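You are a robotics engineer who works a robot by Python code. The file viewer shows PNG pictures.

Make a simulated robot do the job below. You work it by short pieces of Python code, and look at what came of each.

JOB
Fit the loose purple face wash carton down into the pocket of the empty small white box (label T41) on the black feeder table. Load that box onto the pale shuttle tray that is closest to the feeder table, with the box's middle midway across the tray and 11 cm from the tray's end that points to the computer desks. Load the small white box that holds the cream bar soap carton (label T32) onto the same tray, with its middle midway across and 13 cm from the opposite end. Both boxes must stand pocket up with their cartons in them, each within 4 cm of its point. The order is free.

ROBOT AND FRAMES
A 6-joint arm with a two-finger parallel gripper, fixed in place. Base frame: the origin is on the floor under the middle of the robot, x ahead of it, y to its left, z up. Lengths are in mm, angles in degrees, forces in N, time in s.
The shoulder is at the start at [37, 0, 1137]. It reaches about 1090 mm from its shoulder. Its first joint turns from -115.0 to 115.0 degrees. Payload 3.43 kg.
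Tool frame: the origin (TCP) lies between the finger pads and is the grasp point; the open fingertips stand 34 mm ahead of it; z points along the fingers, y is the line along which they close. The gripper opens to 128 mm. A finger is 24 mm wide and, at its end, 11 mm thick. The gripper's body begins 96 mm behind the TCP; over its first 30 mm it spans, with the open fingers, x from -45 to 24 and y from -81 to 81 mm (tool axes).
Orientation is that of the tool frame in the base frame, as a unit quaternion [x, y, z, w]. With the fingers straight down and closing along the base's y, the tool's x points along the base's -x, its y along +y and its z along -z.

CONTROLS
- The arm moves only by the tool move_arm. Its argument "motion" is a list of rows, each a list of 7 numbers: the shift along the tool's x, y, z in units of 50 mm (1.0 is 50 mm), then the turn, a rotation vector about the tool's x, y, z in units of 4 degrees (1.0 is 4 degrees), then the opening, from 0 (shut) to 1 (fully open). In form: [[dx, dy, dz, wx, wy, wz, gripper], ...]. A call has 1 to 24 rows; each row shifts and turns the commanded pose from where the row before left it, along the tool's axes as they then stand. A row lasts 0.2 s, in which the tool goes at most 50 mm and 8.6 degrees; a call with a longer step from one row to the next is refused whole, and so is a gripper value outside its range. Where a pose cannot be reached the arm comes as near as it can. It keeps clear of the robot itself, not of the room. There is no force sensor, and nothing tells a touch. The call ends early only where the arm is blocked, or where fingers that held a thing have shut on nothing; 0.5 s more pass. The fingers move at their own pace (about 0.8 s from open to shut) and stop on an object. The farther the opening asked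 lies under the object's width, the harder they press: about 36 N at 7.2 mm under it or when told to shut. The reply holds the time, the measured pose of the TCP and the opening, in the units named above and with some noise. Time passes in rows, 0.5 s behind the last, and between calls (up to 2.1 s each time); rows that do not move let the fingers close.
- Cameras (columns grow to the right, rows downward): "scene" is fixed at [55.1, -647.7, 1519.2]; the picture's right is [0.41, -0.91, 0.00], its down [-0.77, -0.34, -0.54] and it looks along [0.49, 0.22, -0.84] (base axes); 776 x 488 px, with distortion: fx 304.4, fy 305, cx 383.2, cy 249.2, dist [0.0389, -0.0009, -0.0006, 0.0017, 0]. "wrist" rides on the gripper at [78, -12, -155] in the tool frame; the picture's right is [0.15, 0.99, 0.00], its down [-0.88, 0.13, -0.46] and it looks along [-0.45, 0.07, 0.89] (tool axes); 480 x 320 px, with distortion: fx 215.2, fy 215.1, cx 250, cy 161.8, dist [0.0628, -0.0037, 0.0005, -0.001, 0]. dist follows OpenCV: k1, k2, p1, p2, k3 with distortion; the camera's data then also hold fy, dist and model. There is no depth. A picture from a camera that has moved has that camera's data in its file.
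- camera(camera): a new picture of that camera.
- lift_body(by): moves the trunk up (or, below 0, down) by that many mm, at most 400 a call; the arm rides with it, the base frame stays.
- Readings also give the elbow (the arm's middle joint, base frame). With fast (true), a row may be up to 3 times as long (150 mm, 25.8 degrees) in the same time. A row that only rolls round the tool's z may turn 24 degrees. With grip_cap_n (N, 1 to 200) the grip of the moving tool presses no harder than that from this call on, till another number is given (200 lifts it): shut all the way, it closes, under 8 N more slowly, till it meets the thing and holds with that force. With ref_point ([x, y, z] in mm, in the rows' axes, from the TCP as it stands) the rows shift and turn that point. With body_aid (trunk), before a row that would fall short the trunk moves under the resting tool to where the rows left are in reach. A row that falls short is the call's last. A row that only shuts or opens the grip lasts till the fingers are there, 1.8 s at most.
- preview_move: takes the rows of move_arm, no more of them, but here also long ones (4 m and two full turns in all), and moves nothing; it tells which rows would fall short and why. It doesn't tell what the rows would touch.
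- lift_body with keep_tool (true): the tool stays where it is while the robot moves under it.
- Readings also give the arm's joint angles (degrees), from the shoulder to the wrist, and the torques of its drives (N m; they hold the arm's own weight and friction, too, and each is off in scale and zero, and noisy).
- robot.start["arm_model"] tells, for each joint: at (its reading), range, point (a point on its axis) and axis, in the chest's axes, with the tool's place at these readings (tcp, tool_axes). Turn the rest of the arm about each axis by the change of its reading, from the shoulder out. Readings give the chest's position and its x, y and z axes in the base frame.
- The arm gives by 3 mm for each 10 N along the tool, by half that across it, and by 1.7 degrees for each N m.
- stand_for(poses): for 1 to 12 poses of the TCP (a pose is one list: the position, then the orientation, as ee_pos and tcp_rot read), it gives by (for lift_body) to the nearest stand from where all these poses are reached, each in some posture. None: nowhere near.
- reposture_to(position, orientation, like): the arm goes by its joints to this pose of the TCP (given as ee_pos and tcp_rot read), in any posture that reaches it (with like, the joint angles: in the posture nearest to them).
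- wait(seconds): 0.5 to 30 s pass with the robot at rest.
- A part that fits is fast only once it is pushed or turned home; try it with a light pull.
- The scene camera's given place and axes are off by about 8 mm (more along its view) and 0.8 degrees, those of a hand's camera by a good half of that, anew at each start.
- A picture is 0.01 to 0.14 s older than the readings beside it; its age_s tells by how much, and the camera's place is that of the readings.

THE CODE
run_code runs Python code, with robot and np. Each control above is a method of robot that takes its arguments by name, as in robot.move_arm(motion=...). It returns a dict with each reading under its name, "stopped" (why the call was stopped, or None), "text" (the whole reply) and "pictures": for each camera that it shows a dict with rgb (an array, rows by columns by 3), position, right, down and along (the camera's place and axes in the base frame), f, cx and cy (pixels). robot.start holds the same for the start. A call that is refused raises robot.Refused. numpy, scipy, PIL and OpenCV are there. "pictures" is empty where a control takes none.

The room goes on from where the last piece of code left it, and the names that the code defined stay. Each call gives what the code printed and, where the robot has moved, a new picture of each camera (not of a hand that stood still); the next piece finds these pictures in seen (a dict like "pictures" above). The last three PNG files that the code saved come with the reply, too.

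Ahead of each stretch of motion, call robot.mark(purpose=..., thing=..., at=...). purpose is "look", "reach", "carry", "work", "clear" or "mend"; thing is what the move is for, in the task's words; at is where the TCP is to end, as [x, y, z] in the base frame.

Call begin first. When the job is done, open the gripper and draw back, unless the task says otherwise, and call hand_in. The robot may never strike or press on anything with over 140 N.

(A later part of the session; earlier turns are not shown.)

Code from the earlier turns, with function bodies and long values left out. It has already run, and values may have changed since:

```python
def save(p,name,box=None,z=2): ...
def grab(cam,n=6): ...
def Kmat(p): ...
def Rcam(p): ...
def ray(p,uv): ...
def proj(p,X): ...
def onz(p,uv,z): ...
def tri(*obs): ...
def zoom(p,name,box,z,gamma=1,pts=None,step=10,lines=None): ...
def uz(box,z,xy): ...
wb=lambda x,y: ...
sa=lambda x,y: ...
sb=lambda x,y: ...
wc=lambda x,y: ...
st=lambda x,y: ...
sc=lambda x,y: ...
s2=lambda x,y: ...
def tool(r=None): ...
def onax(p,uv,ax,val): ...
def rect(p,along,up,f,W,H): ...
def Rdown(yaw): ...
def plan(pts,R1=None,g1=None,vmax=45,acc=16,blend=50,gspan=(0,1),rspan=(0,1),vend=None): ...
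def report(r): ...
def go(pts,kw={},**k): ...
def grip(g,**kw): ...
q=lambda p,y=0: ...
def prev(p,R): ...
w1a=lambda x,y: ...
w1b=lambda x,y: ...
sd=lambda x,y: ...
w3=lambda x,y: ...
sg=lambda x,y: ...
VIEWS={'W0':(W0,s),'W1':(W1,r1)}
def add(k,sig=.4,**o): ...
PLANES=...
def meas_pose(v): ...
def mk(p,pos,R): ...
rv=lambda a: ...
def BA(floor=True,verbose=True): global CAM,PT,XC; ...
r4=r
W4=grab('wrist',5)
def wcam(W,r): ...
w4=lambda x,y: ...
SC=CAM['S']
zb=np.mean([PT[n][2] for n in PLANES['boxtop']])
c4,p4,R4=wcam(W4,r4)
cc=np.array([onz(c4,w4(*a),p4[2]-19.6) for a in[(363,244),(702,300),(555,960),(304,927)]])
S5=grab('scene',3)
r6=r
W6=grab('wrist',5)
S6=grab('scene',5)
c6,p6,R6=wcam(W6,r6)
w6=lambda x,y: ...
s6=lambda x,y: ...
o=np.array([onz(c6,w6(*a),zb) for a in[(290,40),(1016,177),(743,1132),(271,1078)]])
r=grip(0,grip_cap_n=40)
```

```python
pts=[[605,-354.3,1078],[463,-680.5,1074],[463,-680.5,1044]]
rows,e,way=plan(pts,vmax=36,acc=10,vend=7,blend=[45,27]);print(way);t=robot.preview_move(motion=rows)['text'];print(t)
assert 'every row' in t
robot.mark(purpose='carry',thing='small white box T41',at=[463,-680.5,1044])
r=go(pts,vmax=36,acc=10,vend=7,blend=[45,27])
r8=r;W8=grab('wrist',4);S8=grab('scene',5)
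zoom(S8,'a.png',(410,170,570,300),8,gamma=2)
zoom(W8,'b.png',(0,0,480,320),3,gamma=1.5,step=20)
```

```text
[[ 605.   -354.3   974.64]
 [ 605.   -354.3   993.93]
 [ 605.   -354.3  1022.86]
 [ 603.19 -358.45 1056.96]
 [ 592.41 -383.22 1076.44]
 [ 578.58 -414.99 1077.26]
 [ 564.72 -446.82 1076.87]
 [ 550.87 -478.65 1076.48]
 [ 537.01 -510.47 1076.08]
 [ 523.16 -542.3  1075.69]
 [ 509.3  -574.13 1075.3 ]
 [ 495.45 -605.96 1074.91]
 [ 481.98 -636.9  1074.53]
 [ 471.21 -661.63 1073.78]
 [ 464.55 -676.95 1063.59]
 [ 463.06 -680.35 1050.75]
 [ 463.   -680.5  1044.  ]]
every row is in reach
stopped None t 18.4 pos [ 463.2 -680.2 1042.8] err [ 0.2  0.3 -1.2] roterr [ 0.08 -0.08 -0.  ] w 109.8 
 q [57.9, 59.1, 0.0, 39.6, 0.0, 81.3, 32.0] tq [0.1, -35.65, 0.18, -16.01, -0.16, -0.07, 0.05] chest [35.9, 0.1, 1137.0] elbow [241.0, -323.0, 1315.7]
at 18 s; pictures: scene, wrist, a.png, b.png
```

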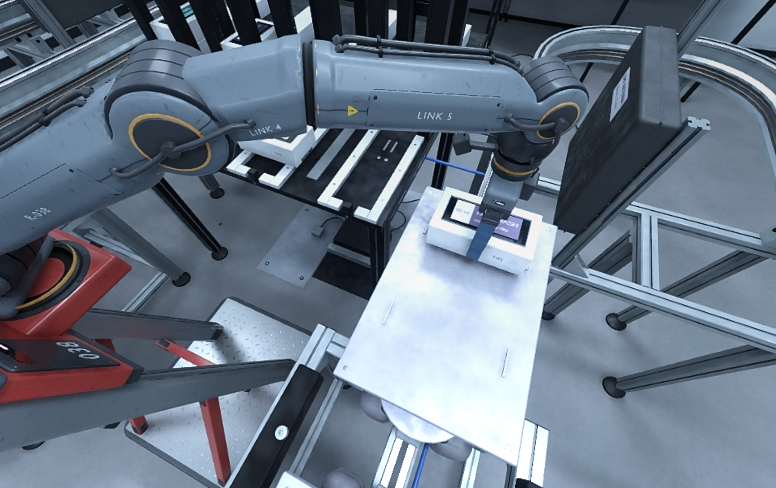

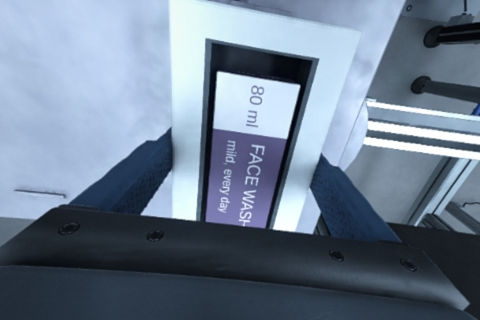

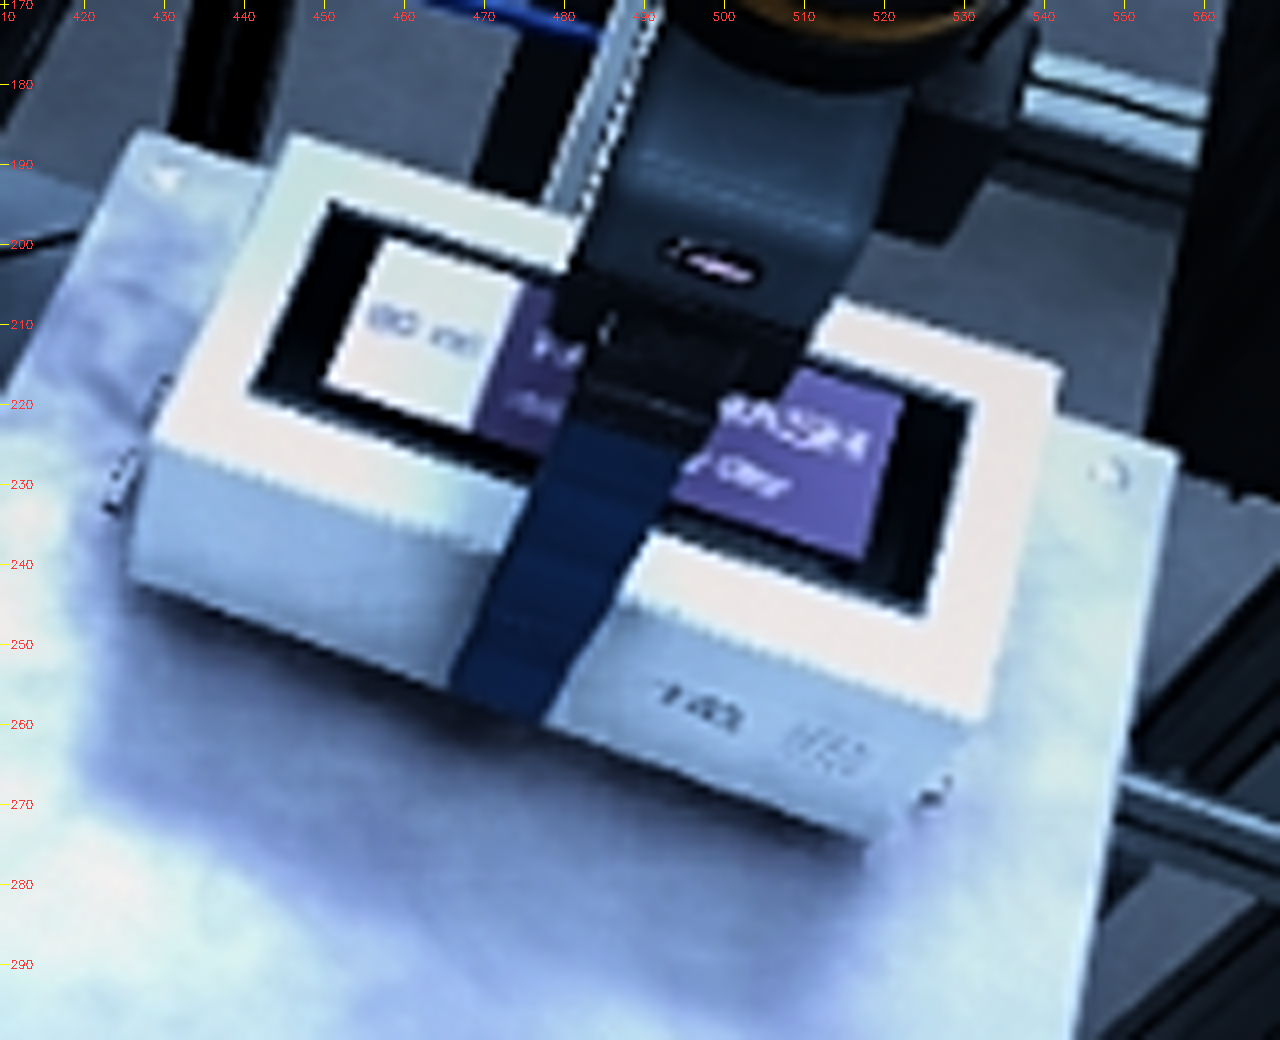

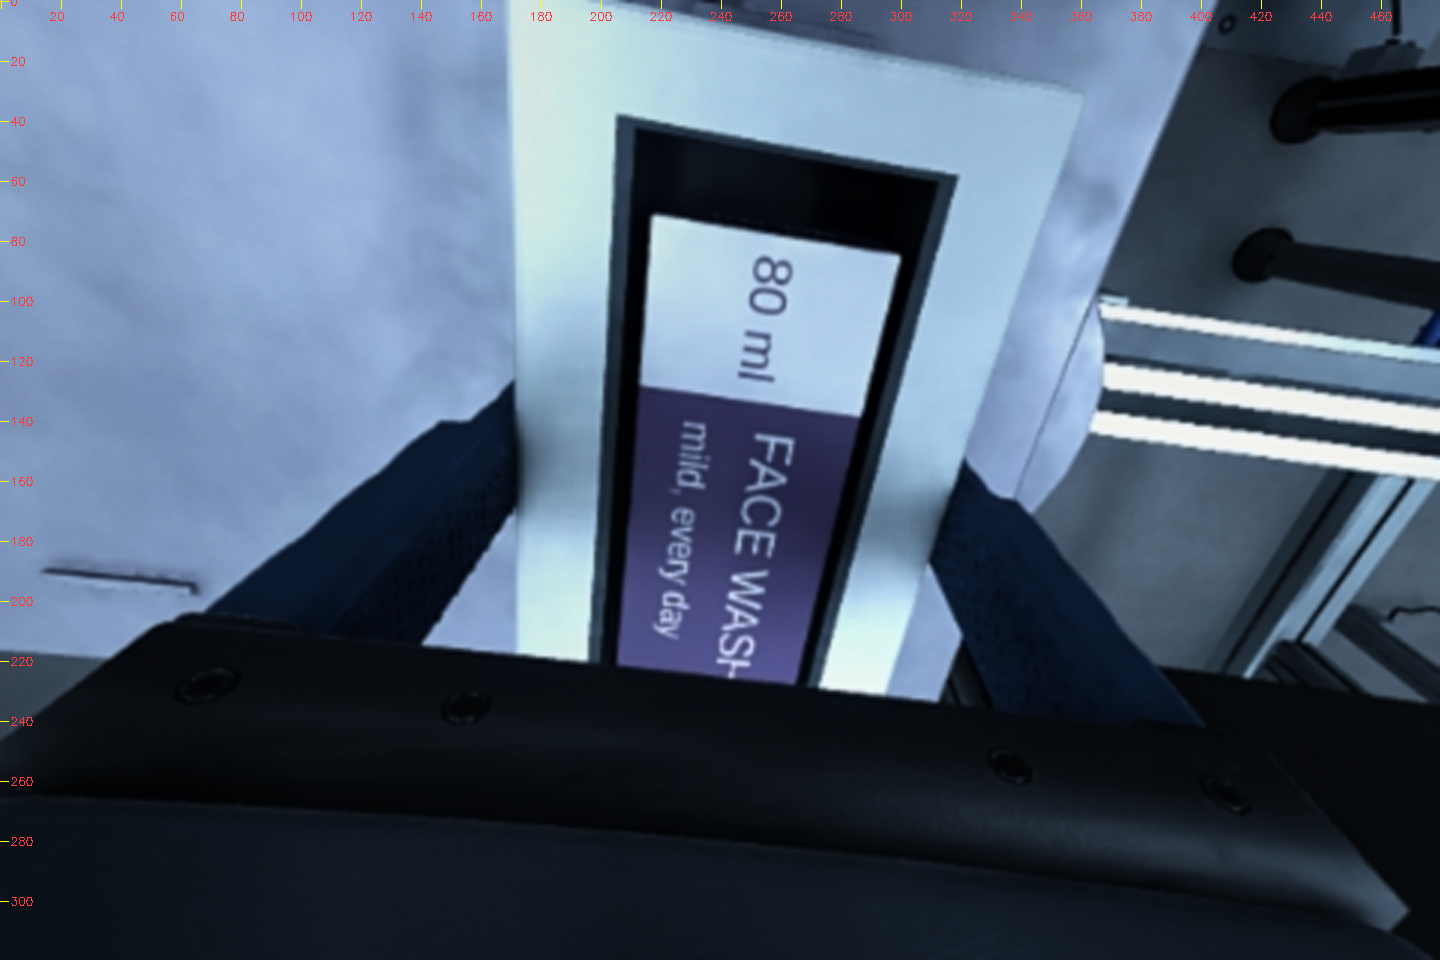

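```python
s8=lambda x,y:uz((410,170),8,(x,y));c8,p8,R8=wcam(W8,r8);print(p8)
print(*tri((c8,w3(616,114)),(SC,s8(246,392))));print(*tri((c8,w3(959,176)),(SC,s8(330,199))))
o=np.array([onz(SC,s8(*a),p8[2]+11) for a in[(148,440),(291,131),(1064,370),(985,727)]]);print(o,o.mean(0))
print(np.array([onax(SC,s8(*a),0,p8[0]-55) for a in[(130,579),(440,686),(866,846)]]))
```

```text
[ 463.9  -680.81 1043.51]
[ 429.94 -599.87 1054.42] [array([-0. , -0.1]), array([0., 0.])]
[ 497.67 -599.9  1055.08] [array([ 0. , -0.2]), array([0., 0.])]
[[ 406.42 -582.94 1054.51]
 [ 516.83 -583.34 1054.51]
 [ 516.17 -778.19 1054.51]
 [ 406.39 -777.93 1054.51]] [ 461.45 -680.6  1054.51]
[[ 408.9  -585.55  992.68]
 [ 408.9  -668.38  994.43]
 [ 408.9  -775.28  991.19]]
at 18 s; pictures: none, as the robot has not moved
```

```python
robot.mark(purpose='carry',thing='small white box T41',at=[463,-680.5,1029])
r=go([[463,-680.5,1029]],vmax=7,acc=6,vend=3)
assert r['stopped'] is None and r['ee_pos'][2]<1032.5
robot.mark(purpose='clear',thing='small white box T41',at=[463,-680.5,1029])
r=grip(1.0)
S9=grab('scene',4);zoom(S9,'a.png',(410,170,570,300),8,gamma=2)
zoom(S6,'b.png',(210,90,330,200),10)
pts=[[463,-680.5,1112],[605,-60,1085],[605,-60,1030]]
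rows,e,way=plan(pts,vmax=48,acc=14,vend=12,blend=[32,50]);print(way);print(robot.preview_move(motion=rows)['text'])
```

```text
stopped None t 19.2 pos [ 463.5 -680.2 1030.2] err [0.5 0.3 1.2] roterr [ 0.08 -0.08 -0.  ] w 109.8 
 q [57.9, 59.2, 0.0, 41.1, 0.0, 79.7, 32.0] tq [-0.03, -32.91, 0.26, -12.1, -0.49, -0.99, 0.22] chest [35.8, 0.2, 1137.0] elbow [241.0, -323.0, 1315.7]
stopped None t 20.2 pos [ 462.7 -679.7 1028.3] err [-0.3  0.8 -0.7] roterr [ 0.08 -0.08 -0.  ] w 127.4 
 q [57.9, 59.3, 0.0, 41.2, 0.0, 79.5, 32.0] tq [0.21, -33.99, 0.18, -13.76, -0.07, -0.13, 0.02] chest [35.8, 0.1, 1137.0] elbow [238.5, -325.6, 1316.0]
[[ 463.   -680.5  1042.36]
 [ 463.   -680.5  1069.09]
 [ 465.39 -670.05 1105.88]
 [ 475.41 -626.28 1109.64]
 [ 485.62 -581.65 1107.7 ]
 [ 495.83 -537.03 1105.76]
 [ 506.05 -492.4  1103.82]
 [ 516.26 -447.77 1101.87]
 [ 526.47 -403.15 1099.93]
 [ 536.68 -358.52 1097.99]
 [ 546.9  -313.89 1096.05]
 [ 557.11 -269.27 1094.11]
 [ 567.32 -224.64 1092.16]
 [ 577.53 -180.02 1090.22]
 [ 587.75 -135.39 1088.28]
 [ 597.91  -91.   1084.3 ]
 [ 603.72  -65.6  1063.52]
 [ 604.95  -60.21 1041.45]
 [ 605.    -60.   1030.  ]]
every row is in reach
at 20 s; pictures: scene, wrist, a.png, b.png
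```

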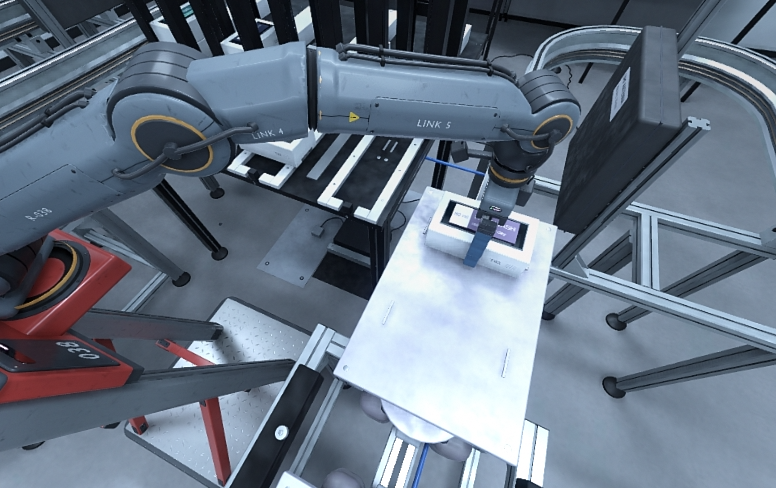

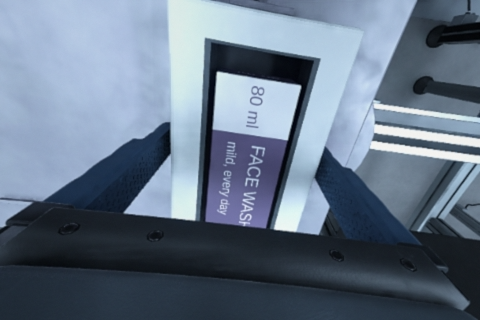

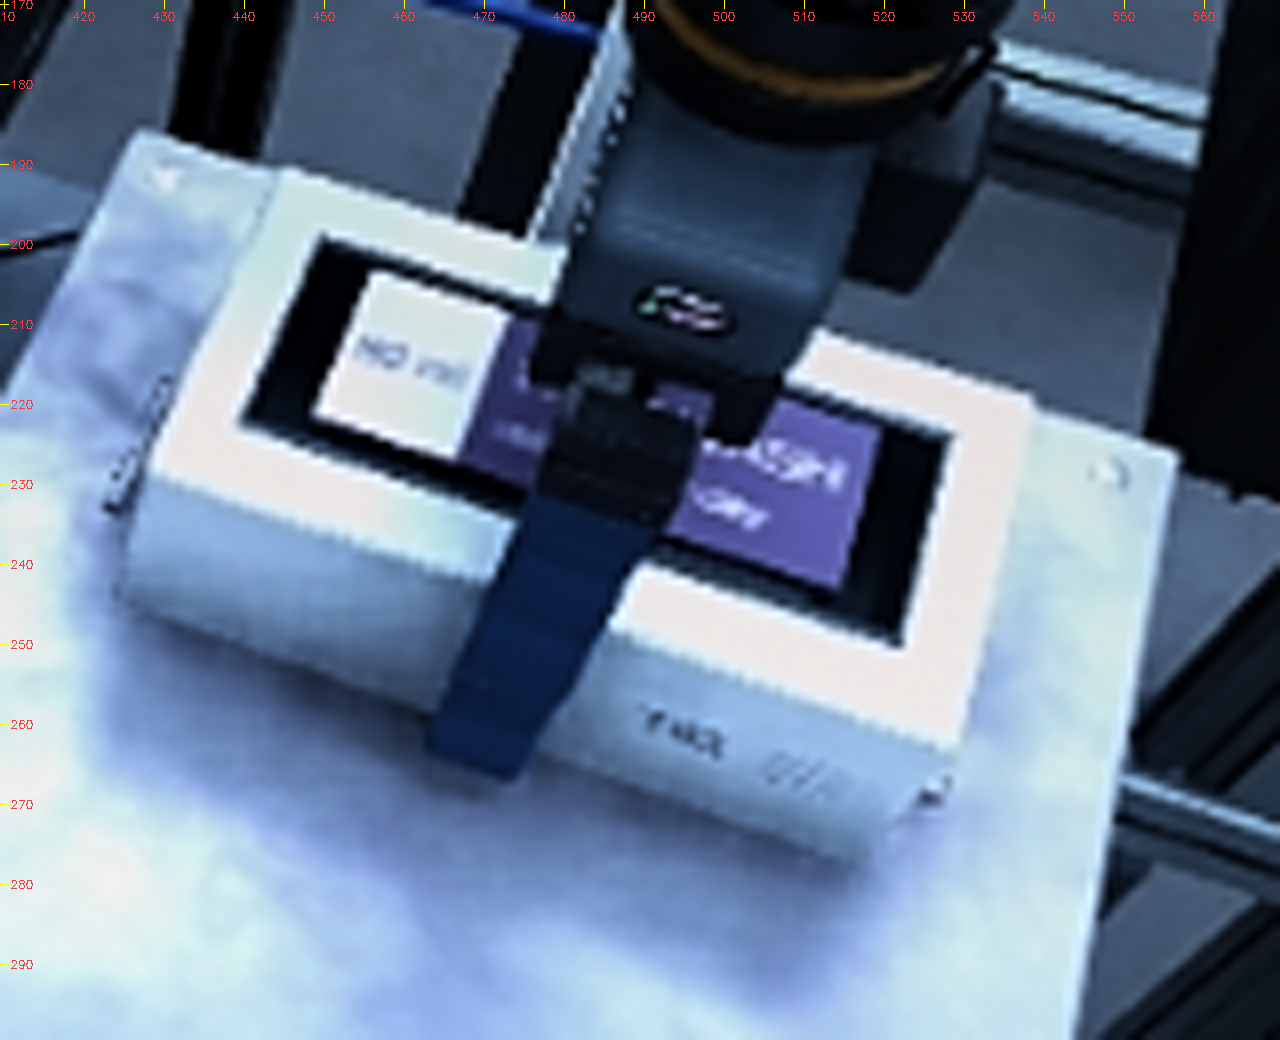

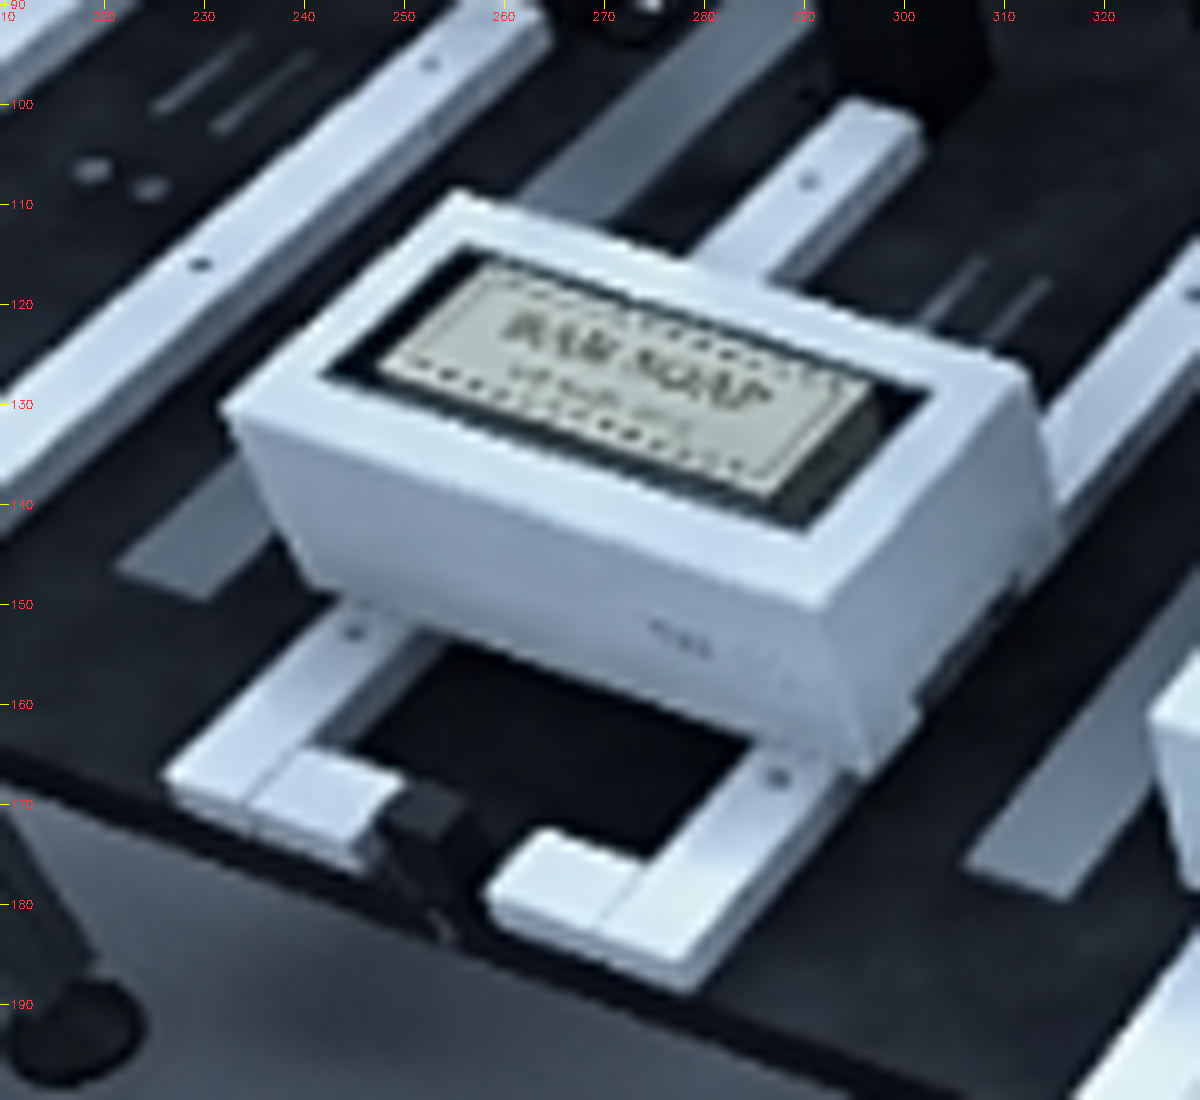

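```python
robot.mark(purpose='reach',thing='small white box T32 with the bar soap carton',at=[605,-61,1025])
r=go([[463,-680.5,1112],[605,-61,1085],[605,-61,1025]],vmax=48,acc=14,vend=12,blend=[32,50])
r10=r;W10=grab('wrist',4);S10=grab('scene',4)
c10,p10,R10=wcam(W10,r10)
zoom(W10,'a.png',(130,0,370,240),5,pts=proj(c10,[[605+x,-61+y,zb] for x in(-55,55) for y in(-97,97)]))
```

```text
stopped None t 24.5 pos [ 605.8  -60.7 1024. ] err [ 0.8  0.3 -1. ] roterr [-0.16 -0.    0.08] w 127.4 
 q [6.0, 25.1, 0.0, 102.7, -0.1, 52.2, 83.9] tq [0.55, -22.61, 0.24, -11.77, 0.03, -0.17, -0.03] chest [35.8, 0.3, 1137.0] elbow [251.9, -24.0, 1498.7]
at 24 s; pictures: scene, wrist, a.png
```

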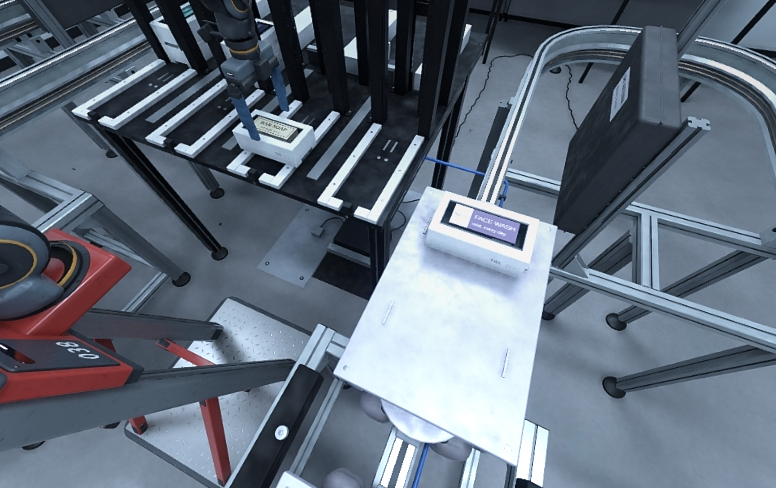

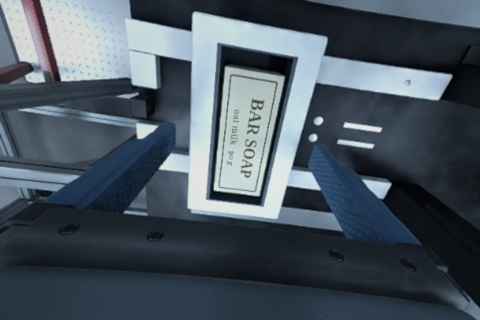

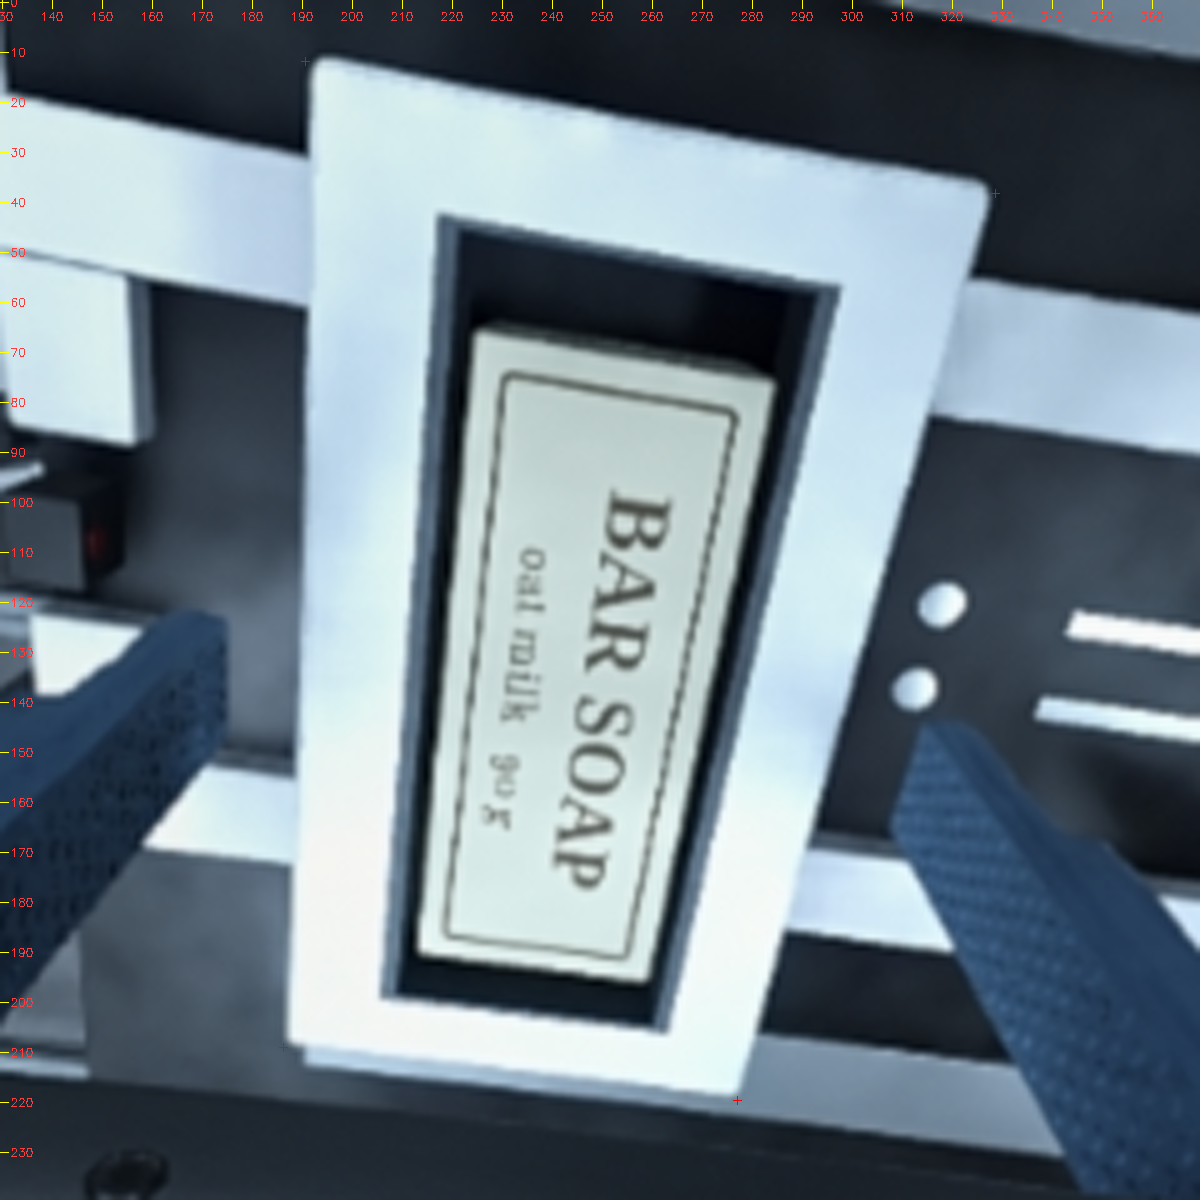

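```python
o=np.array([onz(c10,w6(*a),zb) for a in[(437,212),(842,287),(668,1034),(380,997)]]);print(o,o.mean(0),p10)
assert np.abs(o.mean(0)-p10)[:2].max()<3
robot.mark(purpose='reach',thing='small white box T32 with the bar soap carton',at=[604.7,-60.5,965])
r=go([[604.7,-60.5,965]],vmax=22,acc=11,vend=8)
assert r['stopped'] is None
r=grip(0,grip_cap_n=40)
pts=[[604.7,-60.5,1045],[270,-400,1082],[238,-680.5,1080],[238,-680.5,1043]]
rows,e,way=plan(pts,vmax=42,acc=10,vend=7,blend=[50,120,32]);print(len(rows),way);print(robot.preview_move(motion=rows)['text'])
```

```text
[[ 571.3    19.79  976.13]
 [ 639.28   19.58  976.13]
 [ 639.5  -140.64  976.13]
 [ 571.54 -140.08  976.13]] [605.4  -60.34 976.13] [ 606.14  -60.46 1024.34]
stopped None t 25.8 pos [605.3 -59.8 965.7] err [0.6 0.7 0.7] roterr [-0.16 -0.    0.08] w 127.4 
 q [6.0, 29.8, 0.0, 104.8, -0.1, 45.4, 84.0] tq [0.38, -23.43, 0.24, -10.84, -0.07, -0.17, -0.02] chest [35.9, 0.3, 1137.0] elbow [280.0, -24.6, 1479.6]
stopped None t 26.9 pos [605.2 -59.8 965.7] err [0.5 0.7 0.7] roterr [-0.16 -0.    0.08] w 109.8 
 q [6.0, 29.8, 0.0, 104.8, 0.0, 45.4, 83.9] tq [0.28, -22.83, 0.2, -11.19, -0.03, -0.15, 0.22] chest [35.8, 0.3, 1137.0] elbow [279.1, -26.0, 1481.9]
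25 [[ 604.7   -60.5   974.57]
 [ 604.7   -60.5   993.72]
 [ 601.26  -63.99 1021.8 ]
 [ 581.47  -84.06 1045.81]
 [ 553.51 -112.42 1050.66]
 [ 525.37 -140.96 1053.77]
 [ 497.23 -169.51 1056.88]
 [ 469.09 -198.05 1059.99]
 [ 440.95 -226.6  1063.1 ]
 [ 412.81 -255.14 1066.21]
 [ 384.67 -283.68 1069.32]
 [ 356.53 -312.23 1072.43]
 [ 329.69 -341.99 1075.34]
 [ 306.35 -374.61 1077.73]
 [ 287.04 -409.8  1079.51]
 [ 272.09 -447.07 1080.67]
 [ 261.76 -485.9  1081.18]
 [ 255.67 -525.62 1081.1 ]
 [ 251.11 -565.56 1080.82]
 [ 246.56 -605.51 1080.53]
 [ 242.76 -638.79 1080.3 ]
 [ 239.77 -665.02 1077.16]
 [ 238.26 -678.21 1062.85]
 [ 238.01 -680.45 1049.7 ]
 [ 238.   -680.5  1043.  ]]
Traceback (most recent call last):
  File "code22", line 9, in <module>
    rows,e,way=plan(pts,vmax=42,acc=10,vend=7,blend=[50,120,32]);print(len(rows),way);print(robot.preview_move(motion=rows)['text'])
                                                                                            ~~~~~~~~~~~~~~~~~~^^^^^^^^^^^^^
Refused: the rows must be a list of 1 to 24 entries
at 27 s; pictures: scene, wrist
```

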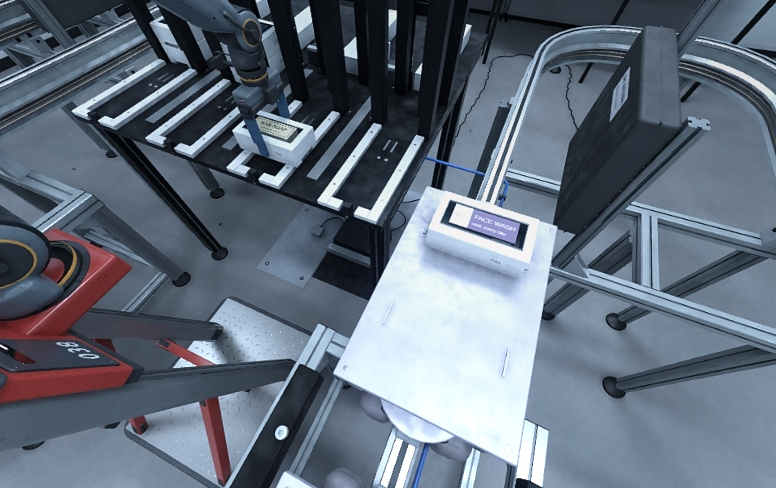

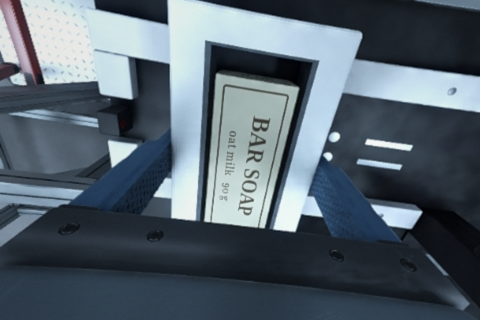

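```python
pts=[[604.7,-60.5,1045],[285,-440,1080],[236,-680.5,1076],[236,-680.5,1043]];k=dict(vmax=43,acc=10,vend=7,blend=[50,120,29])
rows,e,way=plan(pts,**k);print(len(rows),way[-11:]);t=robot.preview_move(motion=rows)['text'];print(t);assert 'every row' in t
robot.mark(purpose='carry',thing='small white box T32 with the bar soap carton',at=[236,-680.5,1043])
r=go(pts,**k)
r11=r;S11=grab('scene',4);W11=grab('wrist',2)
zoom(S11,'a.png',(360,255,540,410),7,gamma=2)
```

```text
24 [[ 319.28 -407.95 1075.8 ]
 [ 299.32 -444.48 1077.33]
 [ 282.73 -482.68 1078.19]
 [ 269.63 -522.22 1078.4 ]
 [ 259.99 -562.75 1077.96]
 [ 251.87 -602.62 1077.3 ]
 [ 245.1  -635.85 1076.74]
 [ 239.7  -662.33 1075.12]
 [ 236.62 -677.44 1062.91]
 [ 236.02 -680.43 1049.78]
 [ 236.   -680.5  1043.  ]]
every row is in reach
stopped None t 32.1 pos [ 235.6 -679.5 1042.6] err [-0.4  1.  -0.4] roterr [-0.16 -0.    0.08] w 109.8 
 q [73.7, 41.3, 0.0, 72.5, 0.0, 66.1, 16.3] tq [0.24, -30.95, 0.16, -14.75, -0.06, -0.16, 0.0] chest [35.8, 0.1, 1137.0] elbow [121.4, -297.7, 1422.4]
at 32 s; pictures: scene, wrist, a.png
```

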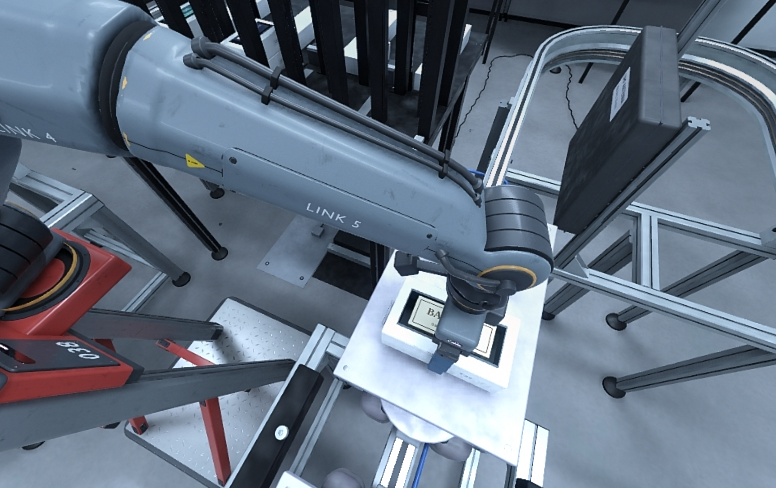

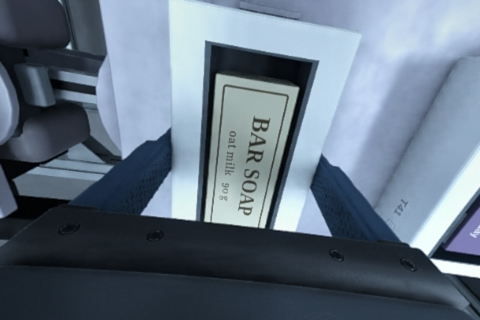

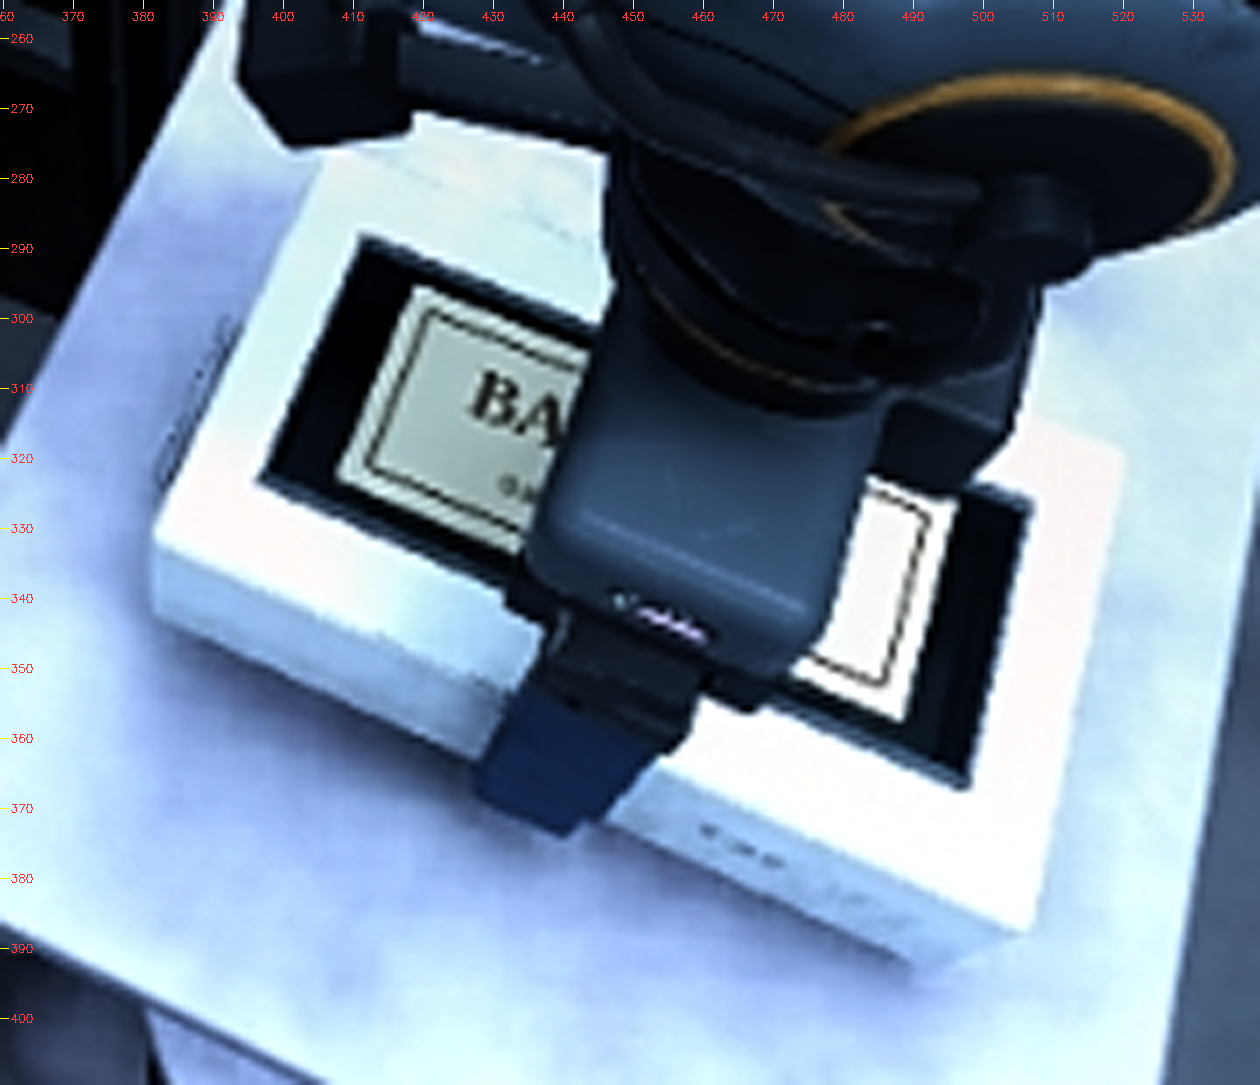

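```python
robot.mark(purpose='carry',thing='small white box T32 with the bar soap carton',at=[236,-681,1029.5])
r=go([[236,-681,1029.5]],vmax=7,acc=6,vend=3)
assert r['stopped'] is None and r['ee_pos'][2]<1032.5
robot.mark(purpose='clear',thing='small white box T32 with the bar soap carton',at=[290,-450,1160])
r=grip(1.0)
assert r['width']>125
r=go([[236,-681,1120],[290,-450,1160]],vmax=45,acc=14,blend=35)
S12=grab('scene',6)
zoom(S12,'a.png',(325,170,575,475),4,gamma=2,step=20)
```

```text
stopped None t 32.9 pos [ 235.9 -680.4 1030.2] err [-0.1  0.6  0.7] roterr [-0.16 -0.    0.08] w 109.8 
 q [73.7, 41.9, 0.0, 73.1, 0.0, 64.8, 16.3] tq [0.16, -28.13, 0.16, -11.39, -0.58, -0.68, 0.1] chest [35.8, 0.2, 1137.0] elbow [123.3, -299.6, 1421.0]
stopped None t 33.7 pos [ 236.  -681.2 1027.9] err [ 0.  -0.2 -1.6] roterr [-0.16 -0.    0.08] w 127.7 
 q [73.7, 42.0, 0.0, 73.3, 0.0, 64.6, 16.2] tq [0.27, -29.33, 0.23, -13.14, -0.15, -0.17, 0.02] chest [35.8, 0.2, 1137.0] elbow [123.9, -299.6, 1421.2]
stopped None t 36.2 pos [ 288.9 -449.3 1160.3] err [-1.1  0.7  0.3] roterr [-0.32 -0.    0.08] w 127.7 
 q [60.6, 10.0, 0.0, 103.9, -0.1, 65.9, 29.4] tq [0.46, -17.18, 0.16, -13.77, 0.0, -0.06, -0.04] chest [35.8, 0.2, 1137.0] elbow [93.5, -98.0, 1541.6]
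at 36 s; pictures: scene, wrist, a.png
```

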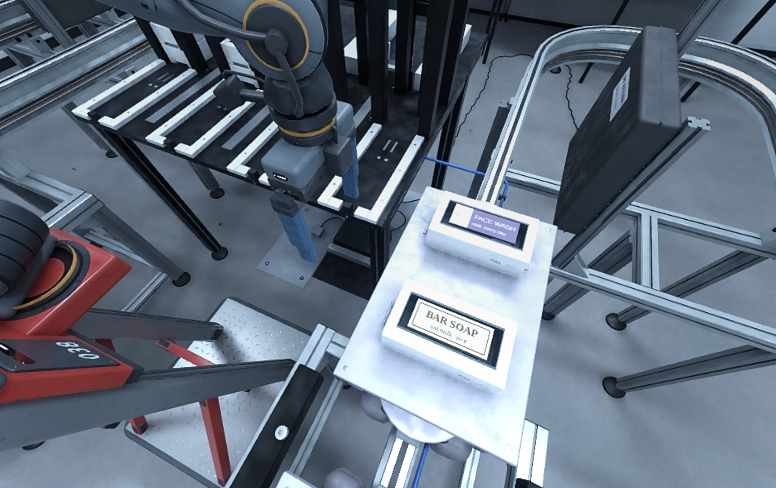

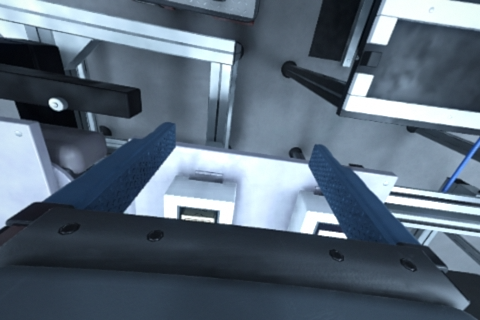

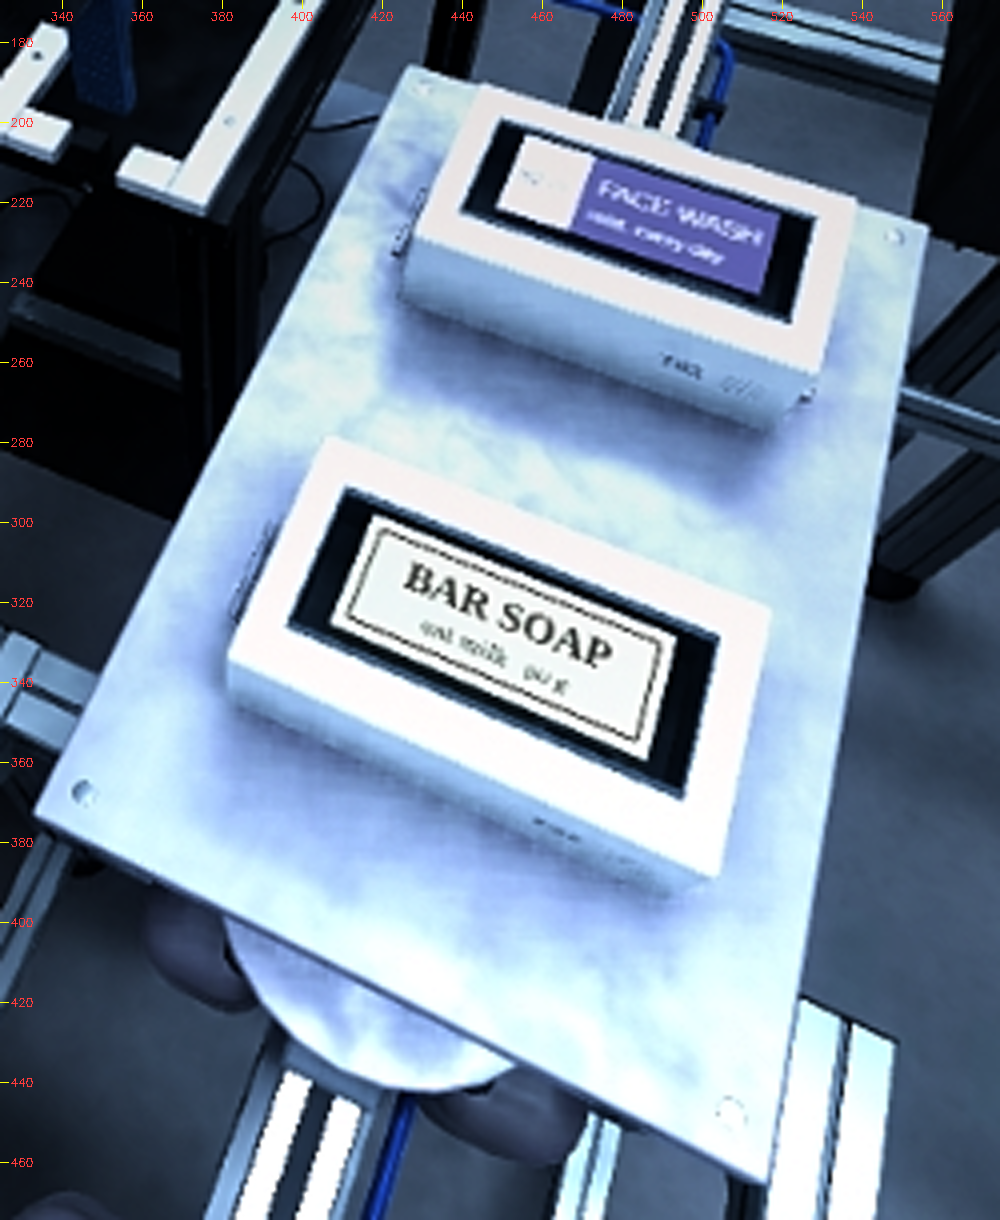

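```python
f=lambda x,y:uz((325,170),4,(x,y))
T=np.array([onz(SC,f(*a),979.8) for a in[(409,63),(929,226),(767,1185),(34,814)]])
A=np.array([onz(SC,f(*a),1041) for a in[(459,212),(501,117),(817,217),(791,324)]]).mean(0)
B=np.array([onz(SC,f(*a),1041) for a in[(287,627),(345,487),(721,636),(684,800)]]).mean(0)
print('T41 from desk end',T[:2,0].mean()-A[0],'across',A[1]-T[:,1].mean());print('T32 from other end',B[0]-T[2:,0].mean(),'across',B[1]-T[:,1].mean())
```

```text
T41 from desk end 109.69408994286448 across 0.5346804945731947
T32 from other end 130.6006707267038 across -1.1995622136389557
at 36 s; pictures: none, as the robot has not moved
```

Request:
hand_in()

```text
Handed in.
```

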